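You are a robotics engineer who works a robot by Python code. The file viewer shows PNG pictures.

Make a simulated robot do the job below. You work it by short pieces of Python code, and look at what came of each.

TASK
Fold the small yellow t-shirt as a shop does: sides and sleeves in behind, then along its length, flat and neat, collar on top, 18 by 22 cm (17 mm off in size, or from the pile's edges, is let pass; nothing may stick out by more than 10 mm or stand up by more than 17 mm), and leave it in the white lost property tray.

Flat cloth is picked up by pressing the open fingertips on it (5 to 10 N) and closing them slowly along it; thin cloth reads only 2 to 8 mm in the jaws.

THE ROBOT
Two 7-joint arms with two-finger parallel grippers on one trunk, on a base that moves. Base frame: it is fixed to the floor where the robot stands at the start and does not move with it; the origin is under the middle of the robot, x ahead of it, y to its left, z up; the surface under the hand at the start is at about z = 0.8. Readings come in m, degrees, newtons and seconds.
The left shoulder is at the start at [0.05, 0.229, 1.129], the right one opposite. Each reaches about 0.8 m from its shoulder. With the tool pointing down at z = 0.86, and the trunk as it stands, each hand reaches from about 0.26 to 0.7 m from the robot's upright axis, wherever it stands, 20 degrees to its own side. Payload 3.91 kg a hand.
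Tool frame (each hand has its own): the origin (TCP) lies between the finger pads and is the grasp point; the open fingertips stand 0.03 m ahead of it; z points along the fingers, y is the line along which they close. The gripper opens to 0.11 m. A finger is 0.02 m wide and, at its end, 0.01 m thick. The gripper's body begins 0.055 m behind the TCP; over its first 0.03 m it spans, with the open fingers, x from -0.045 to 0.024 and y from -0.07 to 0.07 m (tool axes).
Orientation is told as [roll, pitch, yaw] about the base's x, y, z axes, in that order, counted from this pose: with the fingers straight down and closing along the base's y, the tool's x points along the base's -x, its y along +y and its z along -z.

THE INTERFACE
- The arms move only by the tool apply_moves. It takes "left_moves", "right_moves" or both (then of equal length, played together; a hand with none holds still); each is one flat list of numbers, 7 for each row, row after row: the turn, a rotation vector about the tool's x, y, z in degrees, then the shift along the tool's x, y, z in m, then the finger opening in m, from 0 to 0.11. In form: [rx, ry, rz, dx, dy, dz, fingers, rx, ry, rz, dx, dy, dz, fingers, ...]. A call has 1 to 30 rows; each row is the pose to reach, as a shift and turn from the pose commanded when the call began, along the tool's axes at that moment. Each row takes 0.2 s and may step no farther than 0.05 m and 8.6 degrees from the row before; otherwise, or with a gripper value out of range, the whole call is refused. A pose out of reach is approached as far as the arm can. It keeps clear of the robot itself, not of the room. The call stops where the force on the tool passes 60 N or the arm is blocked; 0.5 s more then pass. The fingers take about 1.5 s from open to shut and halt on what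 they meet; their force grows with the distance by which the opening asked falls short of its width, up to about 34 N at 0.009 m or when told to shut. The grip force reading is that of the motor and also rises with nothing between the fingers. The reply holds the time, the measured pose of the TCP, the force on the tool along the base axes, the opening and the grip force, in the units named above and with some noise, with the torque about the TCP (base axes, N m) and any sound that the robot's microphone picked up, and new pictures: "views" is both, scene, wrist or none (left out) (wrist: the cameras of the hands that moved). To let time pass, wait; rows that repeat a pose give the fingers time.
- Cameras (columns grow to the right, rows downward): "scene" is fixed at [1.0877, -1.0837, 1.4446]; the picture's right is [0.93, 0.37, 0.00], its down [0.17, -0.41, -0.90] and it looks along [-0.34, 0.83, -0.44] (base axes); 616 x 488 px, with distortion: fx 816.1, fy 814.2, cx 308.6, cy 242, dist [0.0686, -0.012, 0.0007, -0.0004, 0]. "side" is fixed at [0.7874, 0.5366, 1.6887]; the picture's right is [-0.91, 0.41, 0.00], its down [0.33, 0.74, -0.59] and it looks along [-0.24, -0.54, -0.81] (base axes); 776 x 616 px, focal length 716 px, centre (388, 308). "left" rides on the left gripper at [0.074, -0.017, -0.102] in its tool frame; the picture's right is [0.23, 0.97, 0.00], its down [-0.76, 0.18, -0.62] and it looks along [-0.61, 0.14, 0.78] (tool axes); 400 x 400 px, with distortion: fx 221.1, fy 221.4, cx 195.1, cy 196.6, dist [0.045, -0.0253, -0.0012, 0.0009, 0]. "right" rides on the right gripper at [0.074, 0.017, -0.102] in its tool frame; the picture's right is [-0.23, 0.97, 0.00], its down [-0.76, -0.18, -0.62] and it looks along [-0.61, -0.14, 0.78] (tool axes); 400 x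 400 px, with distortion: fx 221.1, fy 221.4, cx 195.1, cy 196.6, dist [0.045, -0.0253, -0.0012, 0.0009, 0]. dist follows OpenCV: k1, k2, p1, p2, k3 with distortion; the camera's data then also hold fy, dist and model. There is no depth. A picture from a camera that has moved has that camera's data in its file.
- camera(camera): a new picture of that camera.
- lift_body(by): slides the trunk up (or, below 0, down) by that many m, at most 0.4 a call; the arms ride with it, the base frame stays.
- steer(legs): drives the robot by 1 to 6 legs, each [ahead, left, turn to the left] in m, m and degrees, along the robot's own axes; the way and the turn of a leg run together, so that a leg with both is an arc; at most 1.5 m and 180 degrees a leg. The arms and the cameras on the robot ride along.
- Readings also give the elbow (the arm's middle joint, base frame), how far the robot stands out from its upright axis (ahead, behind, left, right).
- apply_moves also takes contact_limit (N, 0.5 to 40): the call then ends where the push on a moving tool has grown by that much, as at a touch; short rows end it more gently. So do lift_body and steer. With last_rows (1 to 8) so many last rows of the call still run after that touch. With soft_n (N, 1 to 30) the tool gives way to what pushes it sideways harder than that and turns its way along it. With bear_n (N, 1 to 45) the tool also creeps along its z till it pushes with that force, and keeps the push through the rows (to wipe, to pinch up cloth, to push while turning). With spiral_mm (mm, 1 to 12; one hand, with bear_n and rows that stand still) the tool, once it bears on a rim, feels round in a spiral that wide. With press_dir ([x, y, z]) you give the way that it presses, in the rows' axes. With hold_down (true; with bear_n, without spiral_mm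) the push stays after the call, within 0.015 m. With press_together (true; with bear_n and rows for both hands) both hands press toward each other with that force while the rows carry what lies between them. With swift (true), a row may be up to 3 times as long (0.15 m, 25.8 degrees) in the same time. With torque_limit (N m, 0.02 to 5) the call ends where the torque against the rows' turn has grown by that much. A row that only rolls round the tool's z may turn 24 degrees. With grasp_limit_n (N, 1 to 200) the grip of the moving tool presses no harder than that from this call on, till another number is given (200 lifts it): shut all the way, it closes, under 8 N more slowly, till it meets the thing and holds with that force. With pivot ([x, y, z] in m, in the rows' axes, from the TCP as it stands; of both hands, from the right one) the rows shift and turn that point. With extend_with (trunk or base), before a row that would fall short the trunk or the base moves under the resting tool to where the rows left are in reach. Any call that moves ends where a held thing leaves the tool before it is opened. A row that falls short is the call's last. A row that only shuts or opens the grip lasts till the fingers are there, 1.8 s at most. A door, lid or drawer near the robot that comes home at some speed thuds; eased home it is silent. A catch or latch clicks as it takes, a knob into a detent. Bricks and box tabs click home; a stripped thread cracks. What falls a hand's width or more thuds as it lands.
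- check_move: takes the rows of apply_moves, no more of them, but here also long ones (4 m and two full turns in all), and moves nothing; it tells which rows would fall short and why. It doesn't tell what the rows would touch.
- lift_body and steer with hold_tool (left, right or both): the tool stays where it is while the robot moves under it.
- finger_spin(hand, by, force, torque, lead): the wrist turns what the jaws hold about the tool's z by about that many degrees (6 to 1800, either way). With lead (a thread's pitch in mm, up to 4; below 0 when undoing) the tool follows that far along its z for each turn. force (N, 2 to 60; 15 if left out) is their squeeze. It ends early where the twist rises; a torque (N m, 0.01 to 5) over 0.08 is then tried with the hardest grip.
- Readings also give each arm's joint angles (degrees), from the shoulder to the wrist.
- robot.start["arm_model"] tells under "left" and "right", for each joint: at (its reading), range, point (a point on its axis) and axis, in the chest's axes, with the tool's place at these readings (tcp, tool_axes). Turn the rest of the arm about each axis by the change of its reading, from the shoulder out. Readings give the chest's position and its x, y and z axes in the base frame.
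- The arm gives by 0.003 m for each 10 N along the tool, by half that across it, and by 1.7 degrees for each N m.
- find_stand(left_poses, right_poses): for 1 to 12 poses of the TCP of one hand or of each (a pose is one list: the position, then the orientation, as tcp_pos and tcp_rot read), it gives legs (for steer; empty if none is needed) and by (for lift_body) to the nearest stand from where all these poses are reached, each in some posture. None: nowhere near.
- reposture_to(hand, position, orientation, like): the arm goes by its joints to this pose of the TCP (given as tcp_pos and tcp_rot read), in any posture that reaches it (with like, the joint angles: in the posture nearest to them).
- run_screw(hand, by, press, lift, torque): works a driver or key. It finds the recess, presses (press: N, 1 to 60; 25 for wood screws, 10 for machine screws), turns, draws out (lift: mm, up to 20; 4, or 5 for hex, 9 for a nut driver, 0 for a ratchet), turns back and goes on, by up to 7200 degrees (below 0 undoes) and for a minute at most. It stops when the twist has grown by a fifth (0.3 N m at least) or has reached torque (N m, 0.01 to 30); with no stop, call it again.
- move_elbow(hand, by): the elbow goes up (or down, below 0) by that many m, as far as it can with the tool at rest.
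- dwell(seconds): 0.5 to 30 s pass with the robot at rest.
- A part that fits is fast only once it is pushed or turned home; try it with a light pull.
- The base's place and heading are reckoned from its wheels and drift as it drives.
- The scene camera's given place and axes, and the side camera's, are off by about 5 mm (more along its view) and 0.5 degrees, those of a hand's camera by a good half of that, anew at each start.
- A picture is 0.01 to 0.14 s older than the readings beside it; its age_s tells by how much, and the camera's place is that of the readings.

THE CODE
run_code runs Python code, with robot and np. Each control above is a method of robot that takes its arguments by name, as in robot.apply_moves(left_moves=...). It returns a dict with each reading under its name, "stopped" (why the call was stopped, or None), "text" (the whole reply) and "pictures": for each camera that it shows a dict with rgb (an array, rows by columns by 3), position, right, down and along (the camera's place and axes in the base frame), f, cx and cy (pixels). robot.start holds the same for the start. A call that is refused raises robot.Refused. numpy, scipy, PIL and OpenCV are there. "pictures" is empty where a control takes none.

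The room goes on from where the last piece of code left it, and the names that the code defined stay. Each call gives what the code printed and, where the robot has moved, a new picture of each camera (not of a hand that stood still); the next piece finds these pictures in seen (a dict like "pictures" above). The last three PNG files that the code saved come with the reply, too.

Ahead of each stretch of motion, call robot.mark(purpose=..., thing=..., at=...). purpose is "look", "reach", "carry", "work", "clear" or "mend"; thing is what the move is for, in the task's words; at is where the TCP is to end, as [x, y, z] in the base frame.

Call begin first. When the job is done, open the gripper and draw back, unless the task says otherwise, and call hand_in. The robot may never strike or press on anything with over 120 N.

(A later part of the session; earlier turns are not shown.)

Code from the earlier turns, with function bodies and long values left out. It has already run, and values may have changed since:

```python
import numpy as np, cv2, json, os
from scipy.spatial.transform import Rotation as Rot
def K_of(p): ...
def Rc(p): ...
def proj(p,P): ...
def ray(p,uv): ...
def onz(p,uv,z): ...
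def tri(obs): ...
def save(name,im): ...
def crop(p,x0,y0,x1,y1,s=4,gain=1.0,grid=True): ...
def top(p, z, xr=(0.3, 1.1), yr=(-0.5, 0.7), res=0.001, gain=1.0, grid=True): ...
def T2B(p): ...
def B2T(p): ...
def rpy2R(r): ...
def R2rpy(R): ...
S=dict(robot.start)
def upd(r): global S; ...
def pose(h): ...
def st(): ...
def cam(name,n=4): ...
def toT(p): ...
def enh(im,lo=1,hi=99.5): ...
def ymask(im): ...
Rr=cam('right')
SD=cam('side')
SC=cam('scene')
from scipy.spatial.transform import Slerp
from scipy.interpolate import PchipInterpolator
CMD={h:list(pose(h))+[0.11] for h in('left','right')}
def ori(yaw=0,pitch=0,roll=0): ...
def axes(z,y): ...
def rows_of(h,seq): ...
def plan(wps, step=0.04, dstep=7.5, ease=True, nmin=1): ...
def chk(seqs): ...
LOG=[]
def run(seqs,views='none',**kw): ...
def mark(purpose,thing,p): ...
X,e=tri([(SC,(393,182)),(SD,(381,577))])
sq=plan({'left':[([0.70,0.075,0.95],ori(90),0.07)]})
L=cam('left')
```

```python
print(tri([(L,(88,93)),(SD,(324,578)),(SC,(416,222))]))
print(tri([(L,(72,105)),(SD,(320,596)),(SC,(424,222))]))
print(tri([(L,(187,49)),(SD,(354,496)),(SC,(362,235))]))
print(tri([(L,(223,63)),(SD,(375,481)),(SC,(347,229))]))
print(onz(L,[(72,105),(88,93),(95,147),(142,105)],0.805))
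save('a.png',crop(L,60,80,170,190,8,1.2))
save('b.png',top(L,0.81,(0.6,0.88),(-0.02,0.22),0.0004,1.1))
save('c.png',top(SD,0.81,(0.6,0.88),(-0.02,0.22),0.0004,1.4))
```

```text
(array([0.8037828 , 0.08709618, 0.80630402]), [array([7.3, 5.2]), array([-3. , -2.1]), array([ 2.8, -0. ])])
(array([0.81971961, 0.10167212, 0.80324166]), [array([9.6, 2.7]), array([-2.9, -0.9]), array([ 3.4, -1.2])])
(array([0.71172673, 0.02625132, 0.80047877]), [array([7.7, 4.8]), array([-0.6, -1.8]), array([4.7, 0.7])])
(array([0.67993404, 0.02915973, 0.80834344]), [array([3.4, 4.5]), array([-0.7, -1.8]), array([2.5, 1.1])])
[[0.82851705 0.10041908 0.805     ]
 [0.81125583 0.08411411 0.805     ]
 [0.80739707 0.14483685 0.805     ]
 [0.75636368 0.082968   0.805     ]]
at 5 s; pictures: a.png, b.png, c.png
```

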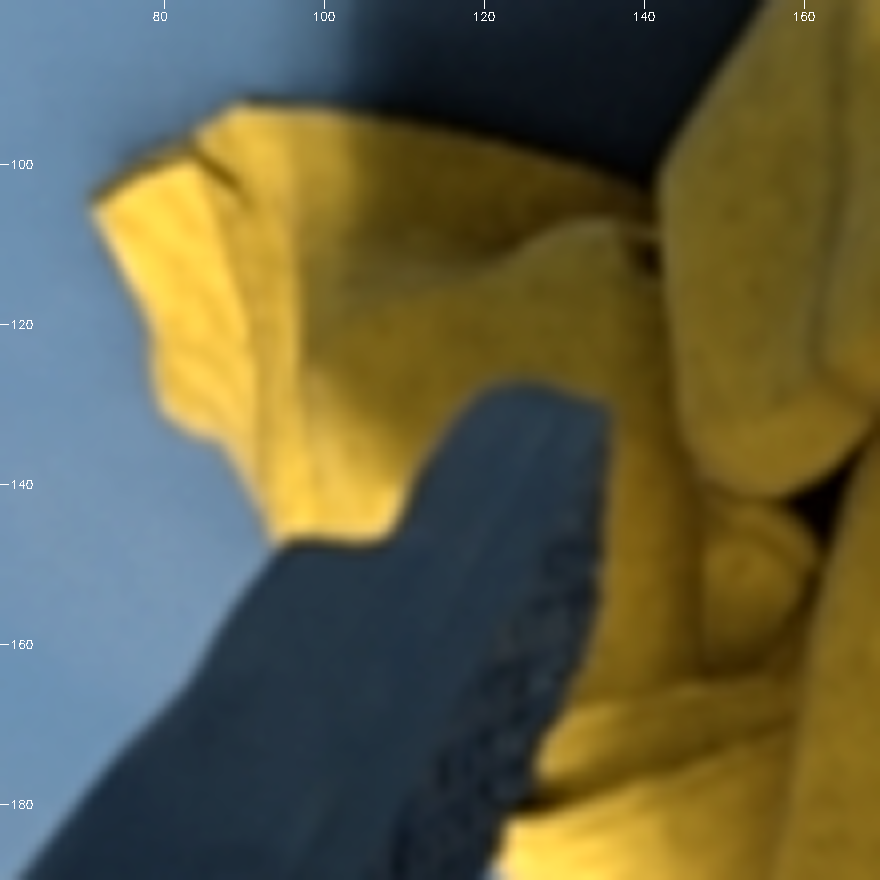

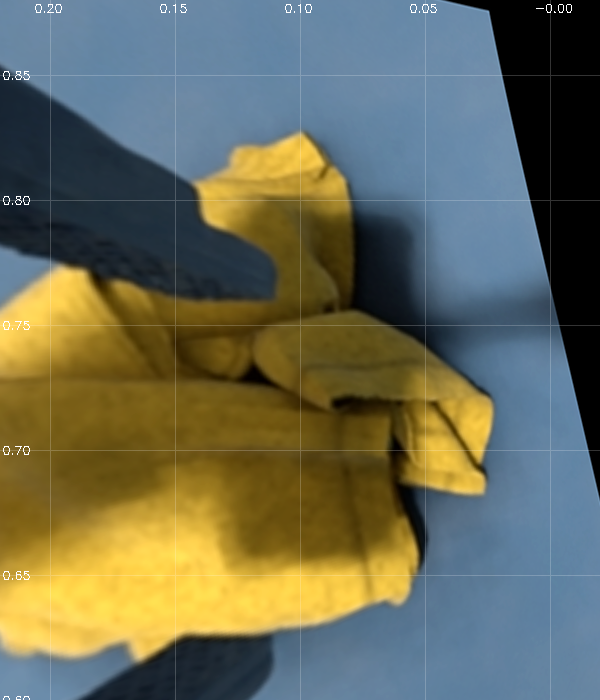

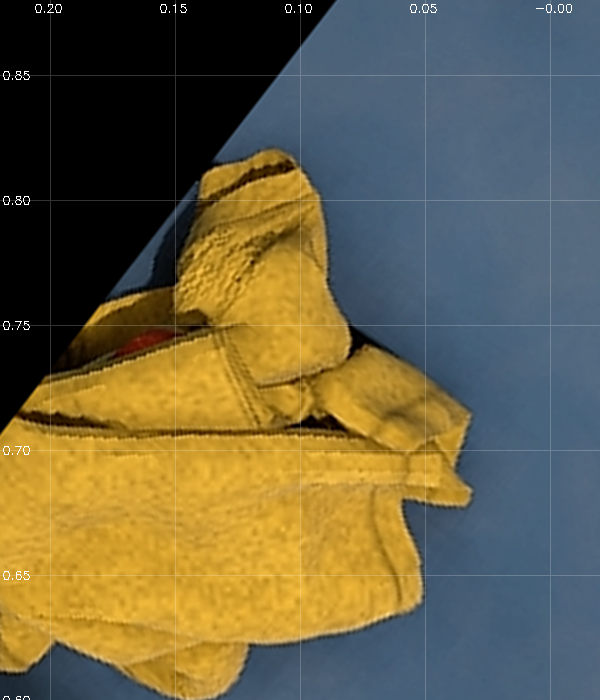

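```python
g=np.array([0.808,0.108,0.836])
mark('reach','yellow t-shirt sleeve end',g)
sq=plan({'left':[(g+[-0.015,-0.003,0.07],ori(90),0.055),(g,None,0.055)]},step=0.03)
print(chk(sq))
run(sq); st()
L1=cam('left',1)
r=run({'left':[tuple(CMD['left'])]*2},bear_n=7); print(r['text']); st()
L2=cam('left',2)
save('a.png',np.hstack([crop(L1,80,60,300,260,2.5),crop(L2,80,60,300,260,2.5)]))
```

```text
every row is in reach
off left [-0.0026 -0.0002  0.0036] 0.2
t 7.4 stopped None
left T [0.8054 0.1078 0.8396] rpy [ 0.1  0.  89.8] w 0.055 gf 0.1 F [ 0.4 -0.9  8. ] q [80.4, -15.0, -96.8, 4.6, -86.5, 80.6, -70.3] el [0.52 0.19 1.08]
right T [ 0.7099 -0.1683  1.1328] rpy [-0.  -0.1 -0.4] w 0.11 gf 0.1 F [-0.2  0.   0.1] q [123.6, 33.6, -110.5, 72.2, -63.7, 97.8, -144.2] el [ 0.46 -0.32  1.27]
chest [0.181 0.06  1.13 ] [0.1592, 0.1015, 13.7]
t: 8.4
left_tcp_pos: [0.7563, 0.2969, 0.8399]
left_tcp_rot: [0.2, 0.0, 103.6]
left_force: [1.0, -0.7, 6.4]
left_mean force: [0.96, -0.81, 7.33]
left_torque: [-0.06, 0.2, 0.03]
left_grip_width: 0.055
left_grasp_force: 0.1
left_joint angles: [80.4, -14.9, -96.8, 4.7, -86.4, 80.6, -70.3]
left_elbow: [0.4609, 0.3091, 1.078]
right_tcp_pos: [0.7295, 0.0058, 1.1328]
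right_tcp_rot: [0.0, -0.1, 13.4]
right_force: [-0.2, -0.1, 0.1]
right_mean force: [-0.24, -0.04, 0.13]
right_torque: [0.02, -0.04, 0.0]
right_grip_width: 0.11
right_grasp_force: 0.0
right_joint angles: [123.6, 33.6, -110.4, 72.2, -63.7, 97.8, -144.2]
right_elbow: [0.523, -0.206, 1.272]
left joints allow a turn about the tool's z of: [100.0, -240.0]
trunk travel left (down, up): [-0.349, 0.154]
robot x, y, heading: [0.1591, 0.1015, 13.7]
stands out: [0.68, 0.3, 0.3, 0.46]
chest position: [0.1611, 0.1011, 1.1296]
chest axes: [[0.9713, 0.2381, 0.0006], [-0.2381, 0.9713, 0.0002], [-0.0006, -0.0003, 1.0]]
t 8.4 stopped None
left T [0.8053 0.1079 0.8399] rpy [ 0.2  0.  89.8] w 0.055 gf 0.1 F [ 0.8 -0.9  6.4] q [80.4, -14.9, -96.8, 4.7, -86.4, 80.6, -70.3] el [0.52 0.19 1.08]
right T [ 0.7098 -0.1684  1.1328] rpy [-0.  -0.1 -0.4] w 0.11 gf 0.0 F [-0.2 -0.   0.1] q [123.6, 33.6, -110.4, 72.2, -63.7, 97.8, -144.2] el [ 0.46 -0.32  1.27]
chest [0.181 0.06  1.13 ] [0.1591, 0.1015, 13.7]
at 8 s; pictures: scene, left, side, a.png
```

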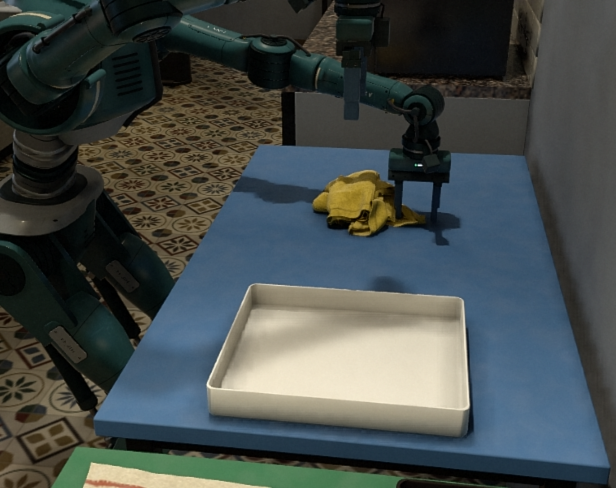

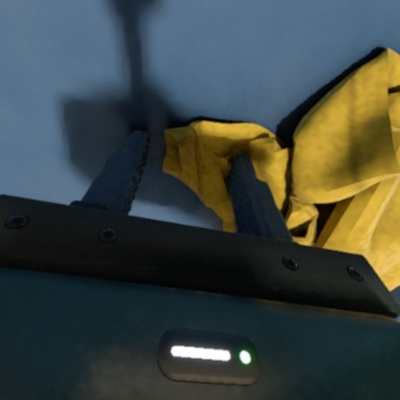

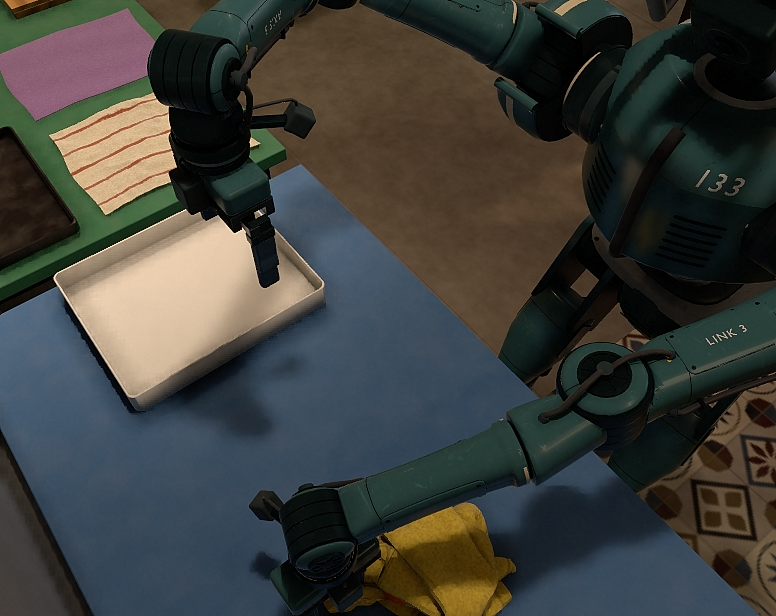

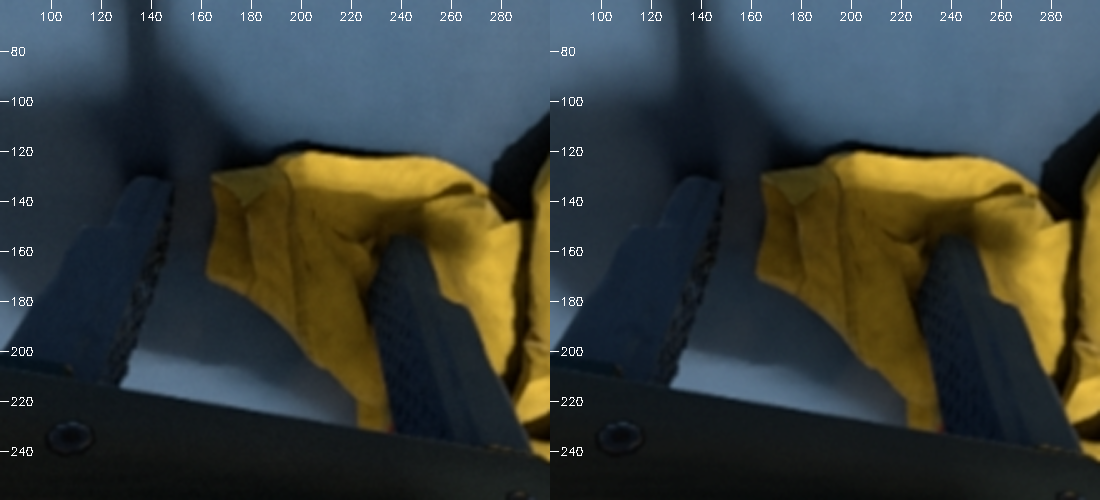

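```python
print(tri([(L,(72,105)),(L2,(164,130))]))
print(tri([(L,(79,130)),(L2,(162,169))]))
print(tri([(L,(187,49)),(L2,(386,48))]))
p,R=pose('left')
def tips(h,w=None):
    p,R=pose(h); w=S[h+'_grip_width'] if w is None else w
    return np.array([p+R@[sx*0.01,sy*(w/2+o),0.03] for sy in(-1,1) for o in(0,0.01) for sx in(-1,1)])
def overlay(pic,pts,box,s,gain=1.5):
    im=crop(pic,*box,s,gain)
    for q in proj(pic,pts): cv2.circle(im,(int((q[0]-box[0]+.5)*s),int((q[1]-box[1]+.5)*s)),2,(255,0,0),-1)
    return im
SC=cam('scene'); SD=cam('side')
save('a.png',overlay(SC,tips('left'),(370,160,470,250),9,2))
save('b.png',overlay(L2,tips('left'),(80,60,300,260),4,2))
```

```text
(array([0.83027319, 0.09851984, 0.79906276]), [array([ 0.5, -3.9]), array([-1.3,  6. ])])
(array([0.82806502, 0.13109008, 0.79281514]), [array([ 0.8, -1.8]), array([-1.2,  2.6])])
(array([0.71980382, 0.0237767 , 0.79838507]), [array([-0. , -0.8]), array([-0.5,  1.4])])
at 8 s; pictures: a.png, b.png
```

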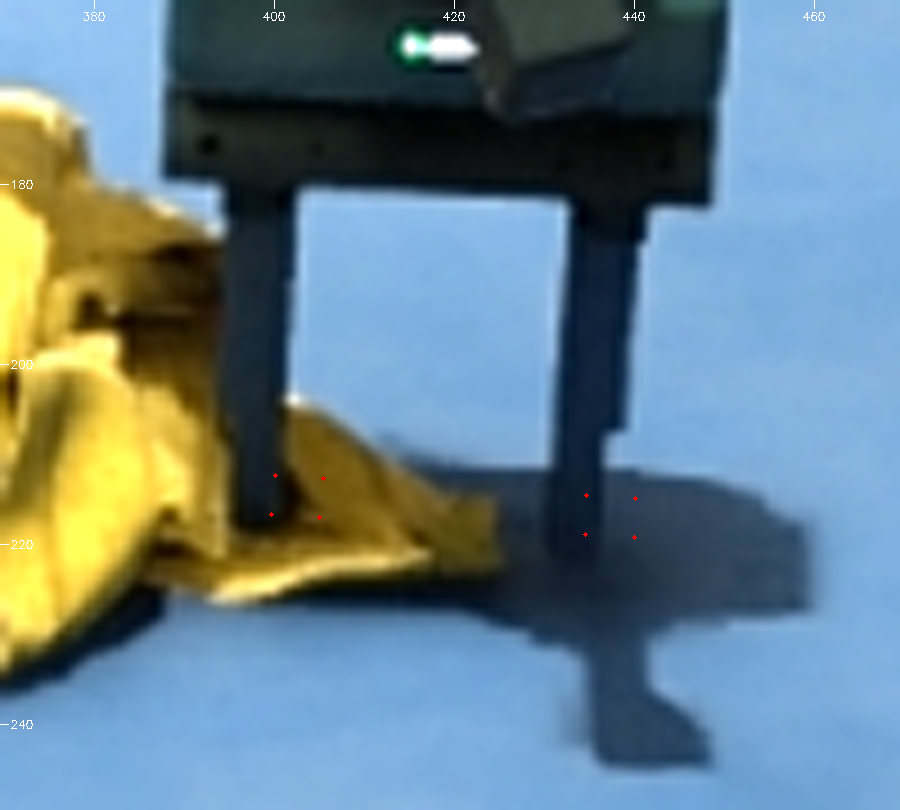

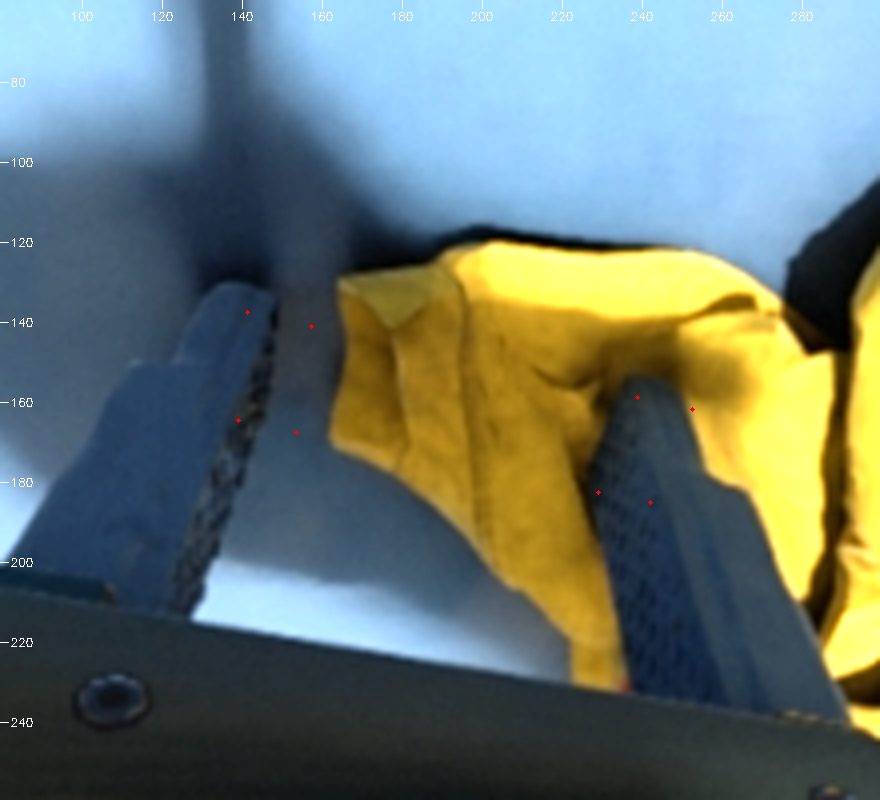

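```python
def pinch(hs,n=8,bear=7):
    seqs={}
    for h in hs:
        p,R,g=CMD[h]; seqs[h]=[(p,R,x) for x in list(np.linspace(g,0,n+1)[1:])+[0,0]]
    return run(seqs,bear_n=bear)
mark('reach','yellow t-shirt sleeve end',CMD['left'][0])
r=pinch(['left']); st()
def tilt(yaw,t):  # yaw, then fingers swung toward the camera's side (camera ends on top)
    return ori(yaw)@Rot.from_euler('y',t,degrees=True).as_matrix()
print(tilt(135,65).round(2))
sq=plan({'left':[([0.77,0.10,0.95],ori(90),0),([0.70,0.09,1.15],tilt(110,25),0),([0.64,0.08,1.43],tilt(135,65),0)]})
print(len(sq['left']),chk(sq))
```

```text
t 16.8 stopped None
left T [0.8056 0.1083 0.8397] rpy [ 0.1 -0.1 89.9] w 0.0074 gf 5.2 F [-0.5 -0.3  6.3] q [80.4, -14.6, -96.8, 5.2, -86.5, 80.5, -70.0] el [0.52 0.19 1.08]
right T [ 0.7097 -0.1684  1.1329] rpy [ 0.  -0.2 -0.4] w 0.11 gf 0.0 F [-0.2  0.   0.1] q [123.6, 33.6, -110.4, 72.2, -63.7, 97.8, -144.2] el [ 0.46 -0.32  1.27]
chest [0.18 0.06 1.13] [0.1592, 0.1015, 13.7]
[[ 0.3  -0.71  0.64]
 [-0.3  -0.71 -0.64]
 [ 0.91  0.   -0.42]]
17 every row is in reach
at 17 s; pictures: scene, left, side
```

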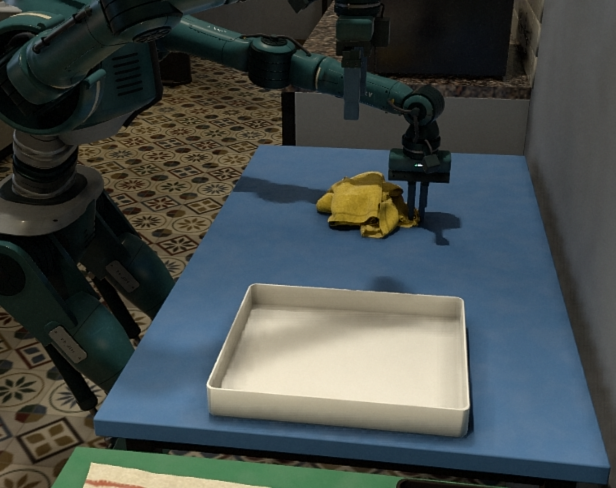

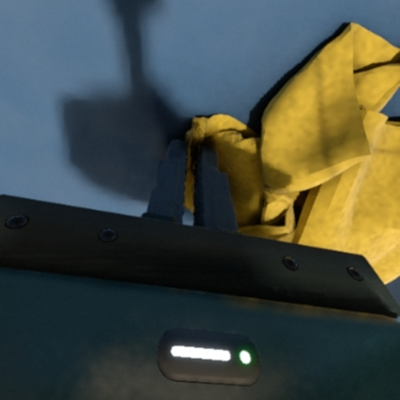

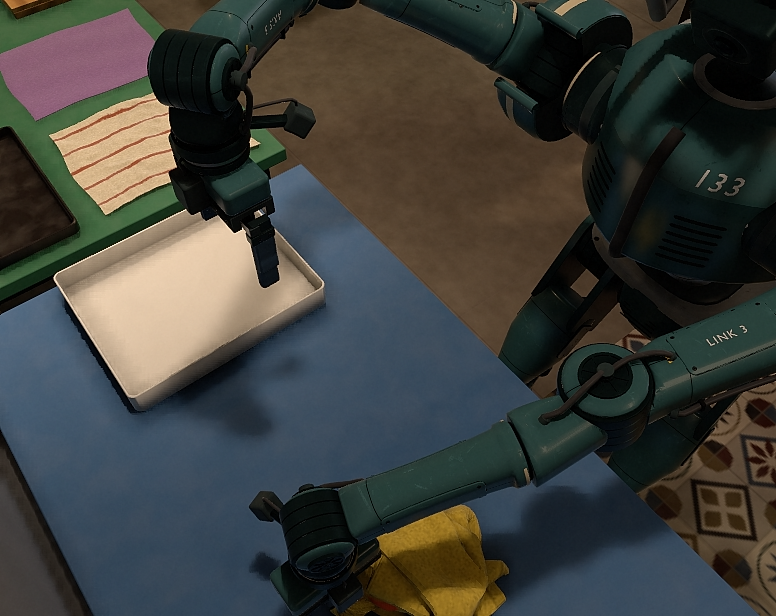

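```python
mark('work','yellow t-shirt',[0.64,0.08,1.43])
run(sq); st()
L=cam('left',2); SC=cam('scene'); SD=cam('side'); Rr=cam('right',2)
```

```text
t 20.8 stopped None
left T [0.6397 0.081  1.4267] rpy [1.00e-01 6.53e+01 1.35e+02] w 0.0039 gf 34.1 F [-0.1 -0.5 -0.9] q [125.7, 27.4, -64.0, 83.7, -84.9, 72.1, 25.7] el [0.46 0.42 1.3 ]
right T [ 0.7104 -0.1682  1.1325] rpy [-0.  -0.1 -0.4] w 0.11 gf 0.0 F [0.  0.  0.1] q [123.6, 33.6, -110.4, 72.2, -63.7, 97.8, -144.2] el [ 0.46 -0.32  1.27]
chest [0.181 0.06  1.129] [0.1591, 0.1015, 13.7]
at 23 s; pictures: scene, left, side
```

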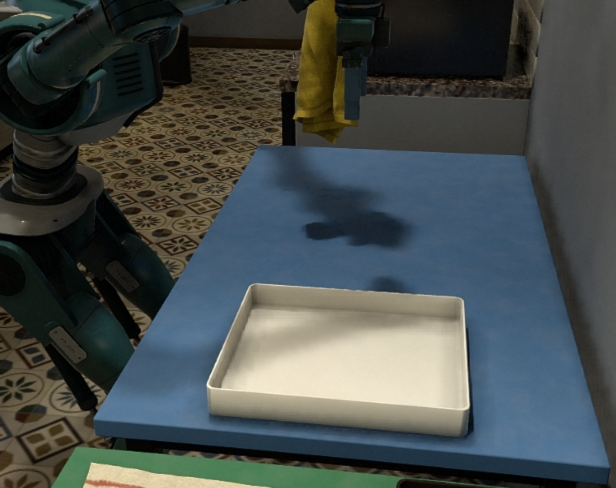

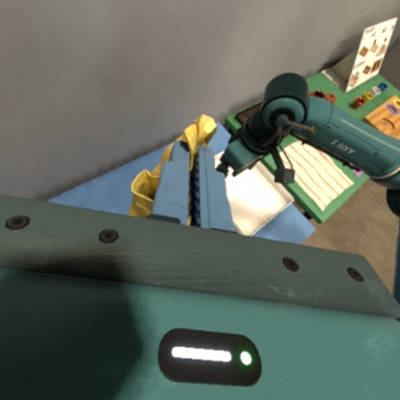

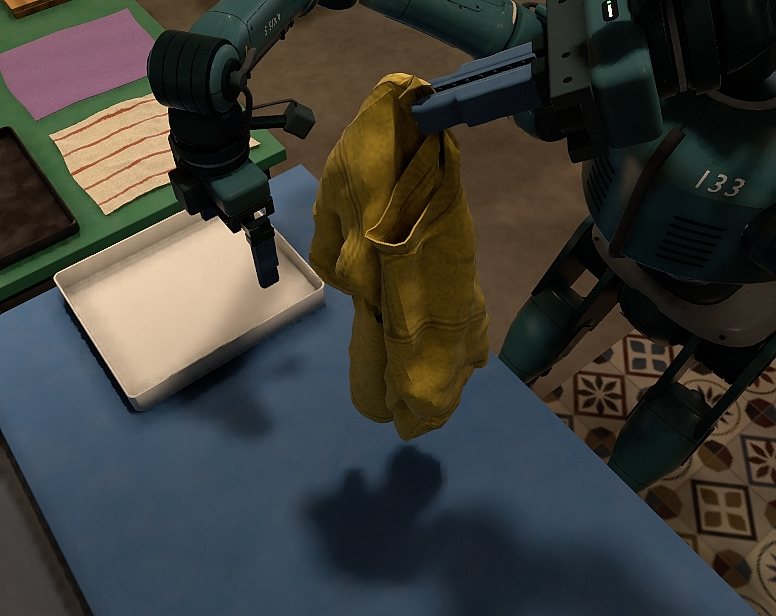

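```python
save('a.png',crop(SD,290,60,510,450,2.8,2.0))
save('b.png',np.hstack([crop(SC,280,0,380,150,6,2.2),crop(L,120,100,230,250,6,1.1)]))
save('c.png',crop(Rr,0,0,400,400,2,1.3))
print(tri([(SC,(333,142)),(SD,(405,438))]))
```

```text
(array([0.65169399, 0.06331119, 0.96114515]), [array([4.5, 1.6]), array([ 5.7, -5.1])])
at 23 s; pictures: a.png, b.png, c.png
```

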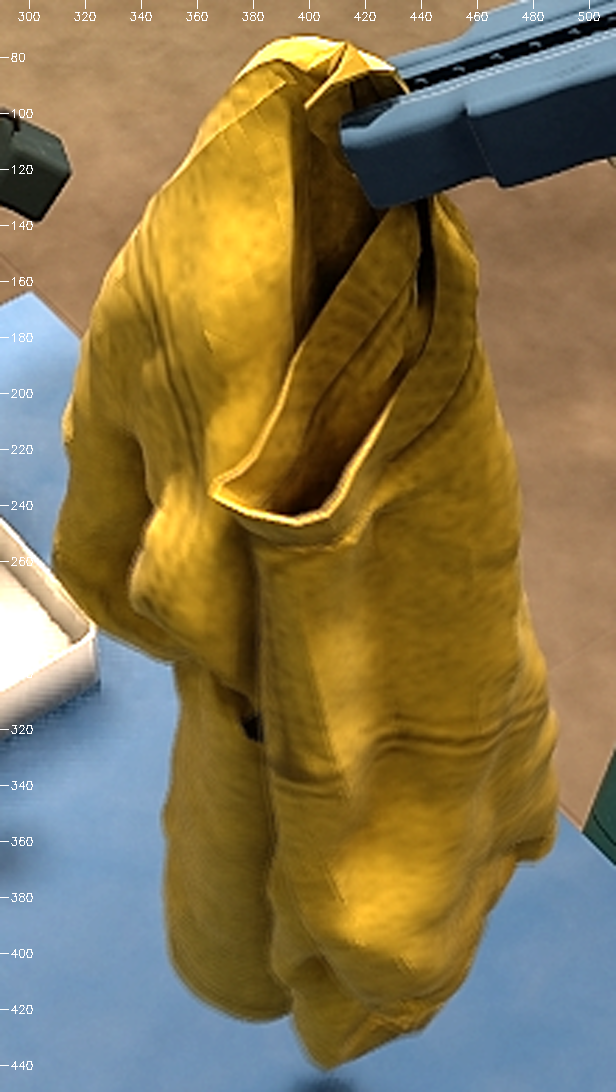

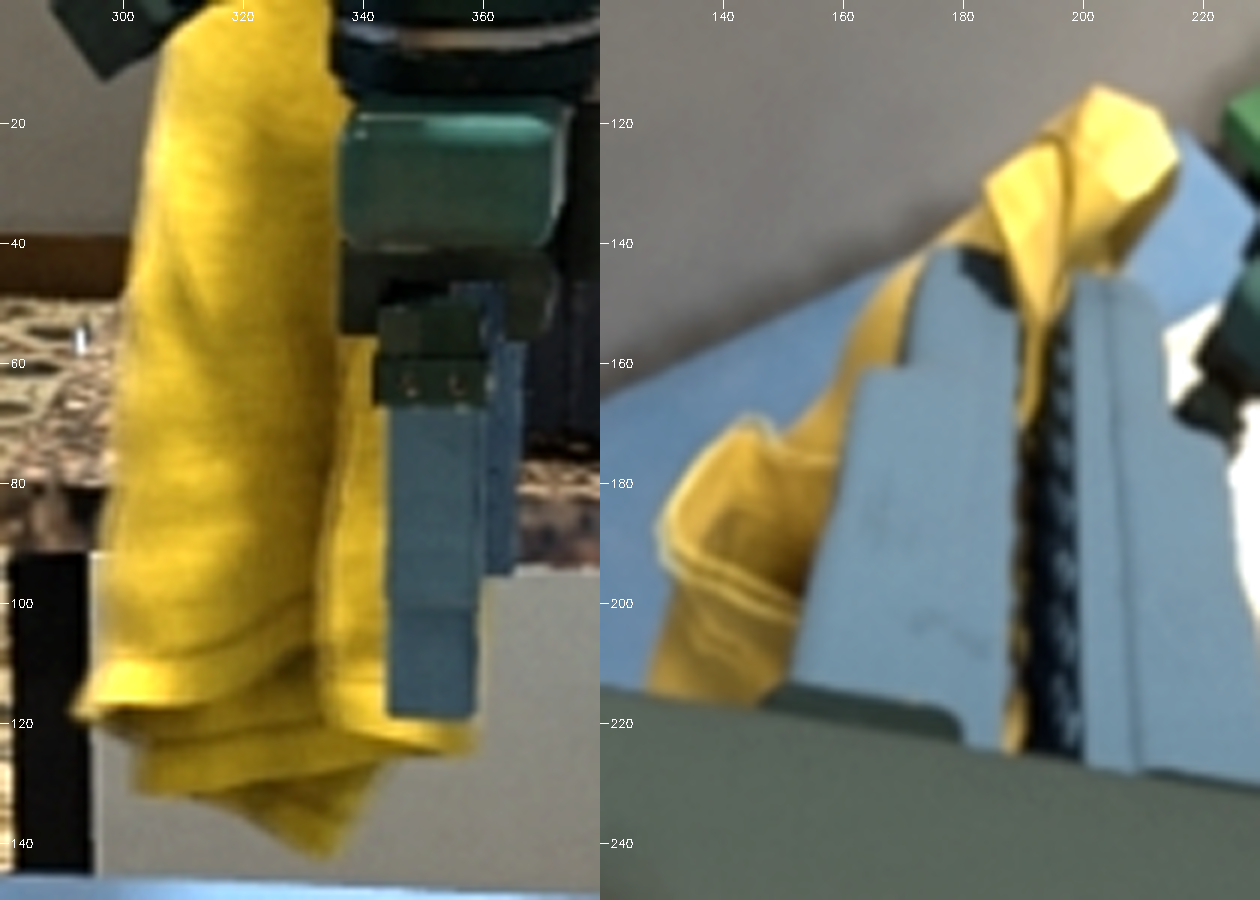

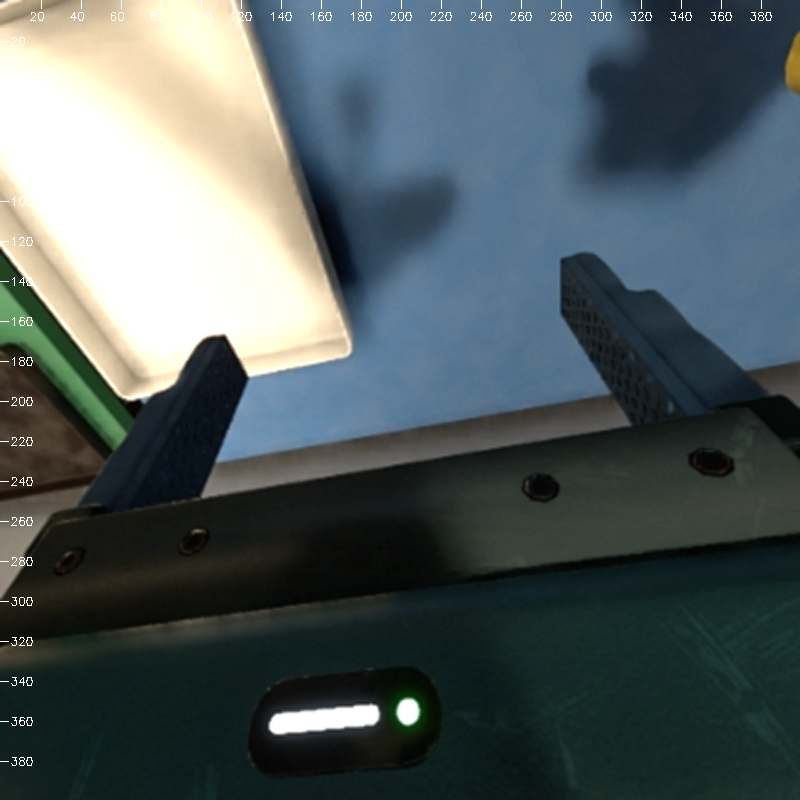

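```python
Rg=tilt(75,-90); print(Rg.round(2))
pg=[0.605,-0.115,1.0]
sq=plan({'right':[(pg,Rg,0.07)]})
c=chk(sq); print(len(sq['right']),c)
if 'every row' in c:
    mark('reach','yellow t-shirt lowest corner',pg)
    run(sq); st()
    Rr=cam('right'); SC=cam('scene'); SD=cam('side')
    save('a.png',cv2.rotate(crop(Rr,60,0,340,260,3.5,1.3),cv2.ROTATE_180))
    save('b.png',crop(SC,270,0,390,160,6,2.2))
```

```text
[[-0.   -0.97  0.26]
 [-0.    0.26  0.97]
 [-1.    0.   -0.  ]]
16 right hand would fall short: row 10, 11, 12, 13, 14, 15, 16 (row 10: joint 7 at its end (1 is at the shoulder); short by 0.01 m and 7.0 degrees; another posture of the arm reaches the last pose; with extend_with the robot looks for a place from which the rows are in reach)
at 23 s; pictures: scene, side
```

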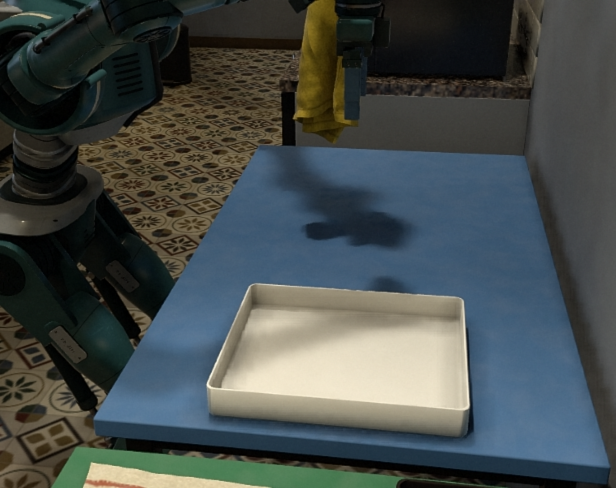

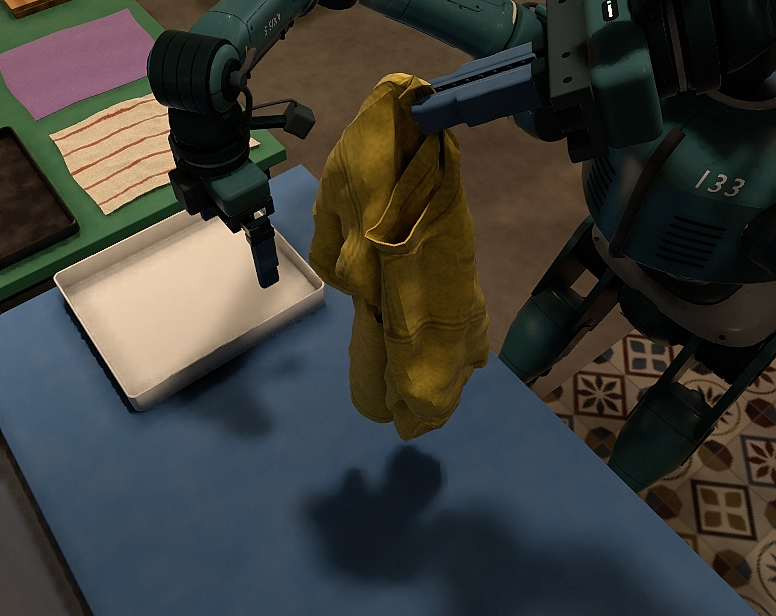

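```python
Rg=tilt(-105,90); print(Rg.round(2))
pg=[0.60,-0.125,1.12]
sq=plan({'right':[(pg,Rg,0.08)]})
c=chk(sq); print(len(sq['right']),c)
if 'every row' in c:
    mark('reach','yellow t-shirt lowest corner',pg)
    run(sq); st()
    Rr=cam('right'); SC=cam('scene'); SD=cam('side')
    save('a.png',crop(Rr,60,0,340,260,3.5,1.3))
    save('b.png',crop(SC,270,0,390,160,6,2.2))
```

```text
[[ 0.    0.97  0.26]
 [ 0.   -0.26  0.97]
 [ 1.    0.   -0.  ]]
19 every row is in reach
t 27.3 stopped None
left T [0.6396 0.0811 1.426 ] rpy [-1.000e-01  6.520e+01  1.352e+02] w 0.0039 gf 34.1 F [-0.2 -0.4 -0.4] q [125.8, 27.4, -64.2, 84.0, -85.2, 72.2, 26.2] el [0.46 0.42 1.3 ]
right T [ 0.5999 -0.1252  1.1199] rpy [ -11.4   89.7 -116.7] w 0.0792 gf 0.1 F [0.2 0.  0. ] q [98.9, 81.0, -101.4, 118.1, 3.3, 37.9, -94.4] el [ 0.3  -0.47  1.14]
chest [0.181 0.06  1.13 ] [0.1591, 0.1015, 13.7]
at 27 s; pictures: scene, right, side, a.png, b.png
```

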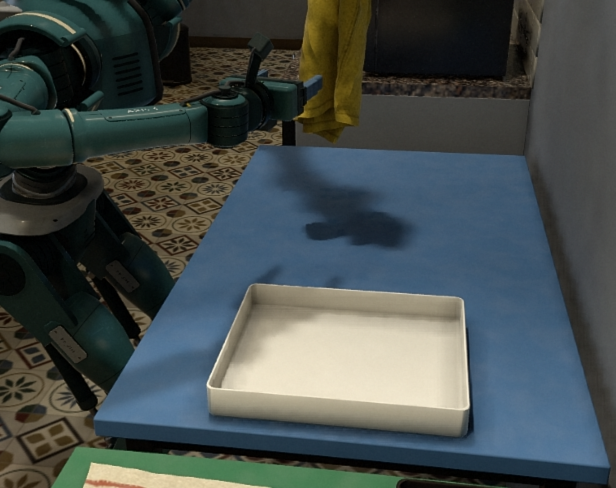

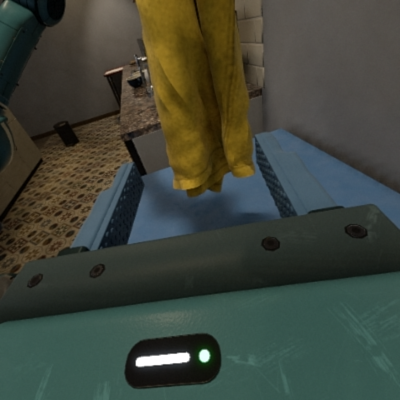

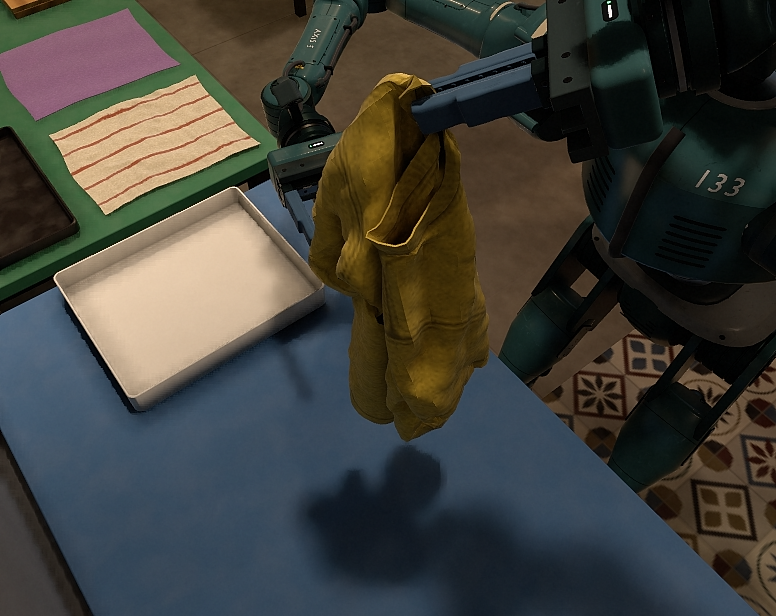

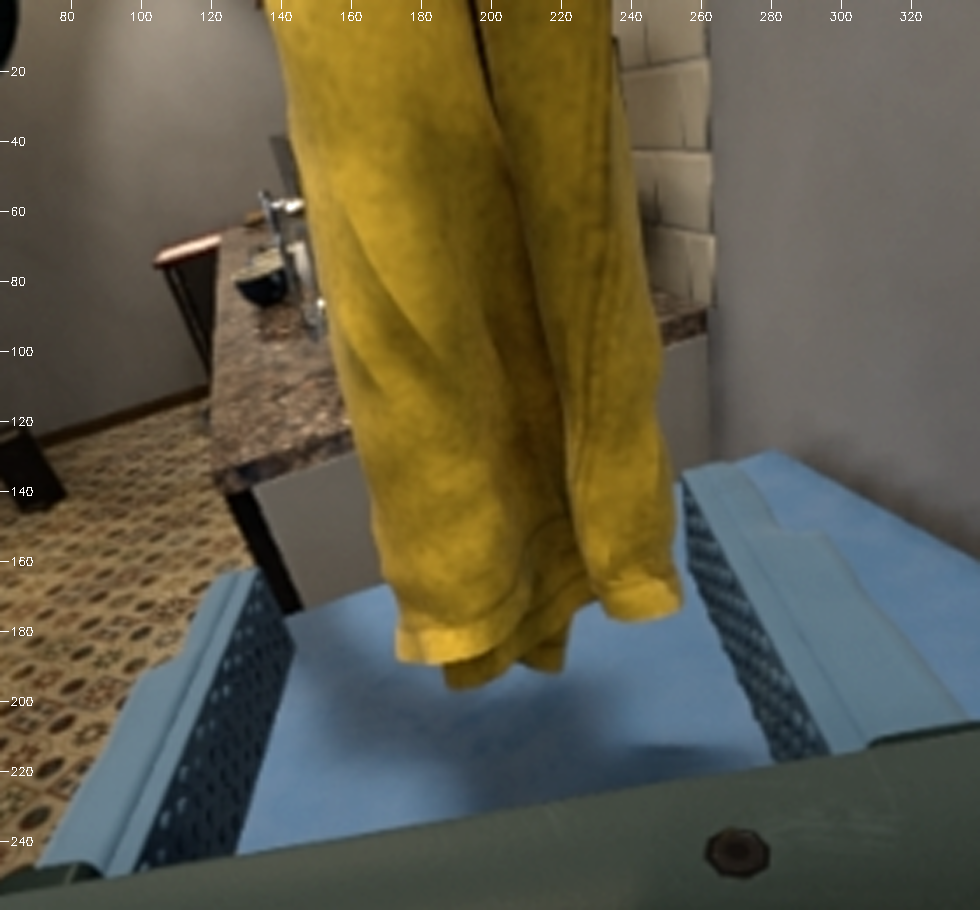

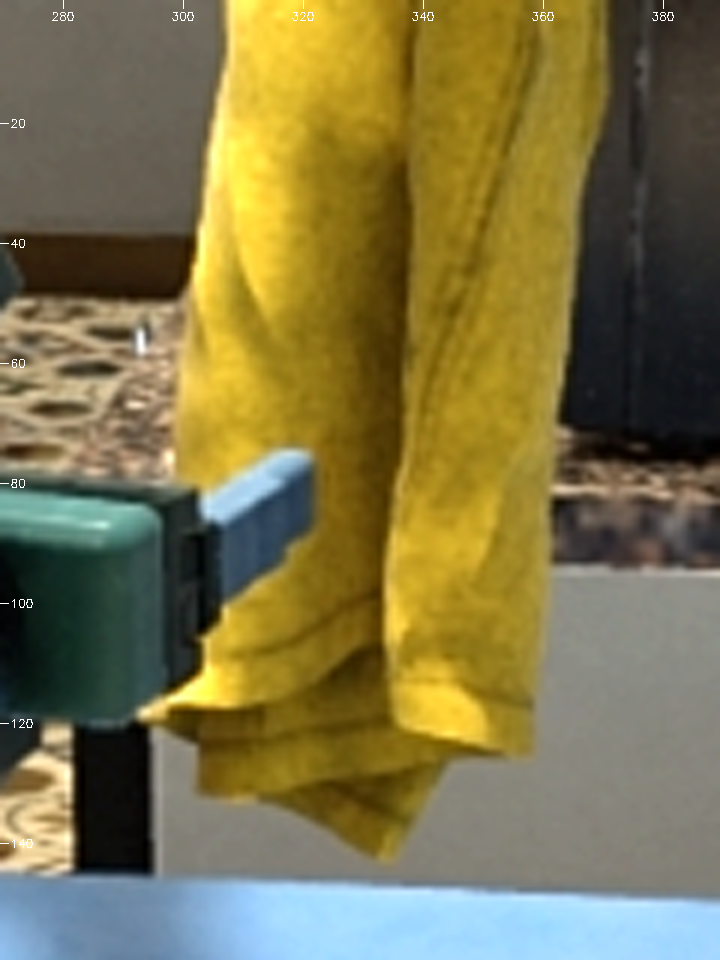

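```python
save('a.png',overlay(Rr,tips('right'),(90,110,310,230),5,1.5))
save('b.png',np.hstack([overlay(SC,tips('right'),(260,55,340,125),8,2.2),overlay(SD,tips('left'),(390,60,470,130+0),8,2.0)]))
save('c.png',overlay(SD,tips('right'),(340,340,490,460),7,2.4))
print(tri([(SC,(334,143)),(SD,(406,441)),(Rr,(220,191))]))
print(tri([(SC,(334,143)),(Rr,(220,191))]))
print(tri([(SC,(303,132)),(Rr,(188,196))]))
print(tri([(SC,(358,125)),(Rr,(255,173))]))
print(tri([(SC,(336,120)),(Rr,(233,175))]))
print(tri([(SC,(294,119)),(Rr,(173,187))]))
print(proj(SC,tips('right')).round(1)); print(proj(SD,tips('left')).round(1))
```

```text
(array([0.65457312, 0.06552477, 0.95941891]), [array([5.3, 1.2]), array([ 3.9, -4.5]), array([-1.8,  0.7])])
(array([0.65057931, 0.047065  , 0.9706259 ]), [array([ 2. , -1.5]), array([-1.4,  2.3])])
(array([0.59779705, 0.0370907 , 0.99097852]), [array([ 2.4, -1.2]), array([-2. ,  2.3])])
(array([6.93019705e-01, 4.80403348e-04, 1.01867205e+00]), [array([ 0.5, -0.6]), array([-0.3,  0.9])])
(array([ 0.65881103, -0.00717026,  1.03047438]), [array([ 1.7, -1.9]), array([-1.3,  3.1])])
(array([0.58122727, 0.04249903, 1.0118492 ]), [array([ 2.4, -1.1]), array([-2.1,  2.3])])
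[[275.6  81.5]
 [275.4  68.6]
 [269.8  80.8]
 [269.5  67.9]
 [322.8  87.1]
 [323.   74. ]
 [329.   87.8]
 [329.1  74.7]]
[[425.  115.8]
 [412.2  90. ]
 [423.5 126.4]
 [410.5 100.6]
 [425.6 111.8]
 [412.9  86. ]
 [427.  101.6]
 [414.5  75.8]]
at 27 s; pictures: a.png, b.png, c.png
```

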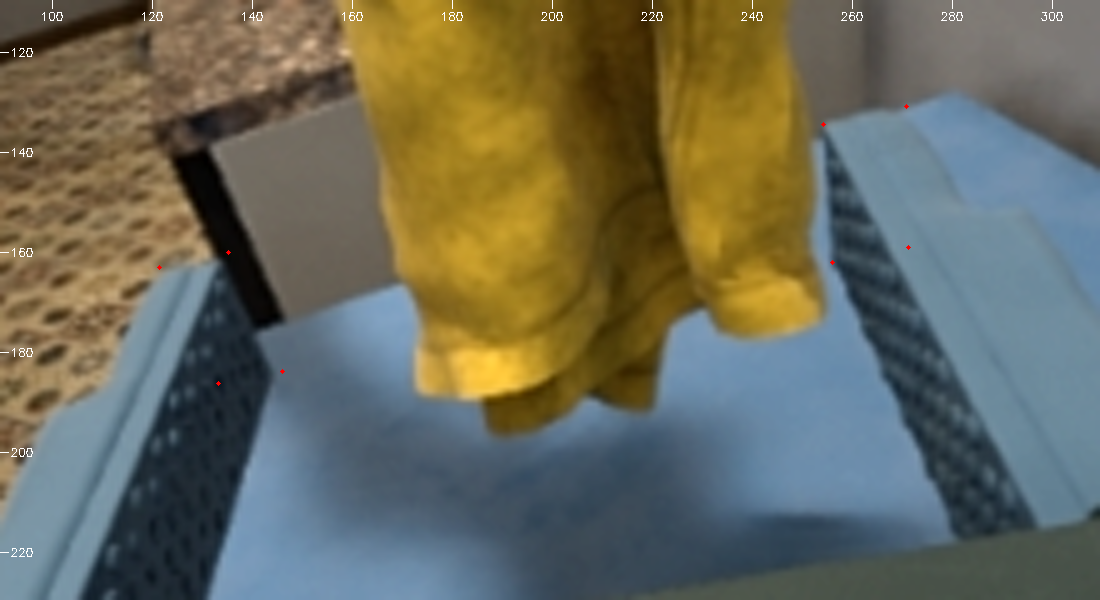

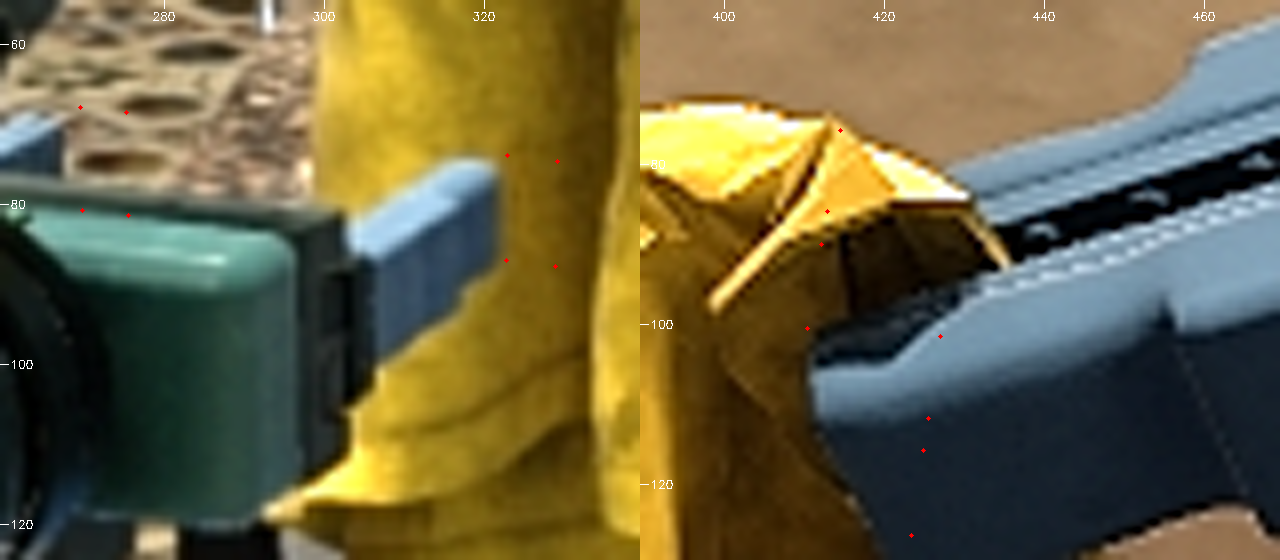

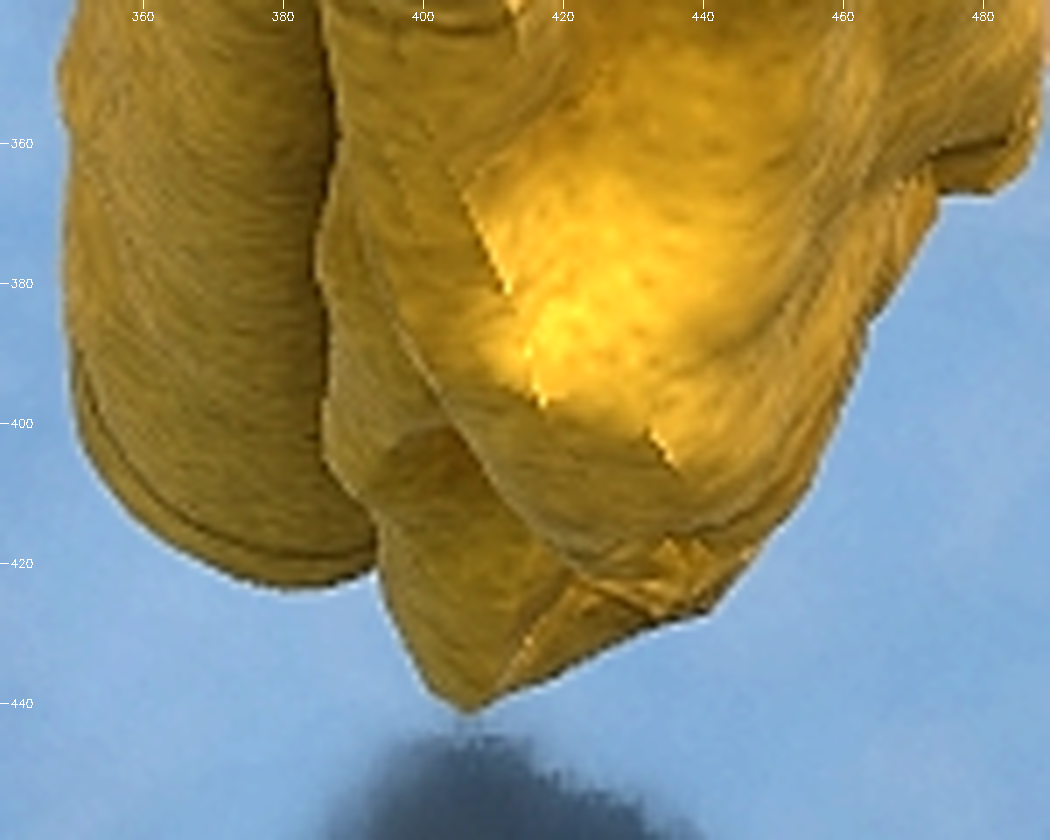

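```python
Rr1=Rr
A=np.radians(65); d=np.array([np.cos(A),np.sin(A),0])
pg=np.array([0.66,0.075,0.965])-0.11*d
sq=plan({'right':[(pg+[-0.005,-0.05,0.03],tilt(-112,90),0.07),(pg,tilt(-115,90),0.06)]},step=0.035)
c=chk(sq); print(len(sq['right']),c)
if 'every row' in c:
    mark('reach','yellow t-shirt lowest corner',pg)
    run(sq); st()
    Rr=cam('right'); SC=cam('scene'); SD=cam('side')
    save('a.png',crop(Rr,100,0,300,200,5,1.3))
    save('b.png',crop(SC,270,60,390,180,6,2.2))
```

```text
7 every row is in reach
t 29.4 stopped None
left T [0.6393 0.0808 1.426 ] rpy [-1.000e-01  6.520e+01  1.352e+02] w 0.0039 gf 34.1 F [-0.5 -0.2 -0.2] q [125.9, 27.3, -64.2, 83.9, -85.2, 72.2, 26.2] el [0.46 0.42 1.3 ]
right T [ 0.614  -0.0245  0.9648] rpy [131.7  89.9  16.9] w 0.0589 gf 0.2 F [0.1 0.2 0. ] q [59.0, 62.4, -87.0, 118.6, 41.6, 15.7, -157.3] el [ 0.37 -0.43  1.05]
chest [0.181 0.06  1.129] [0.1591, 0.1015, 13.7]
at 29 s; pictures: scene, right, side, a.png, b.png
```

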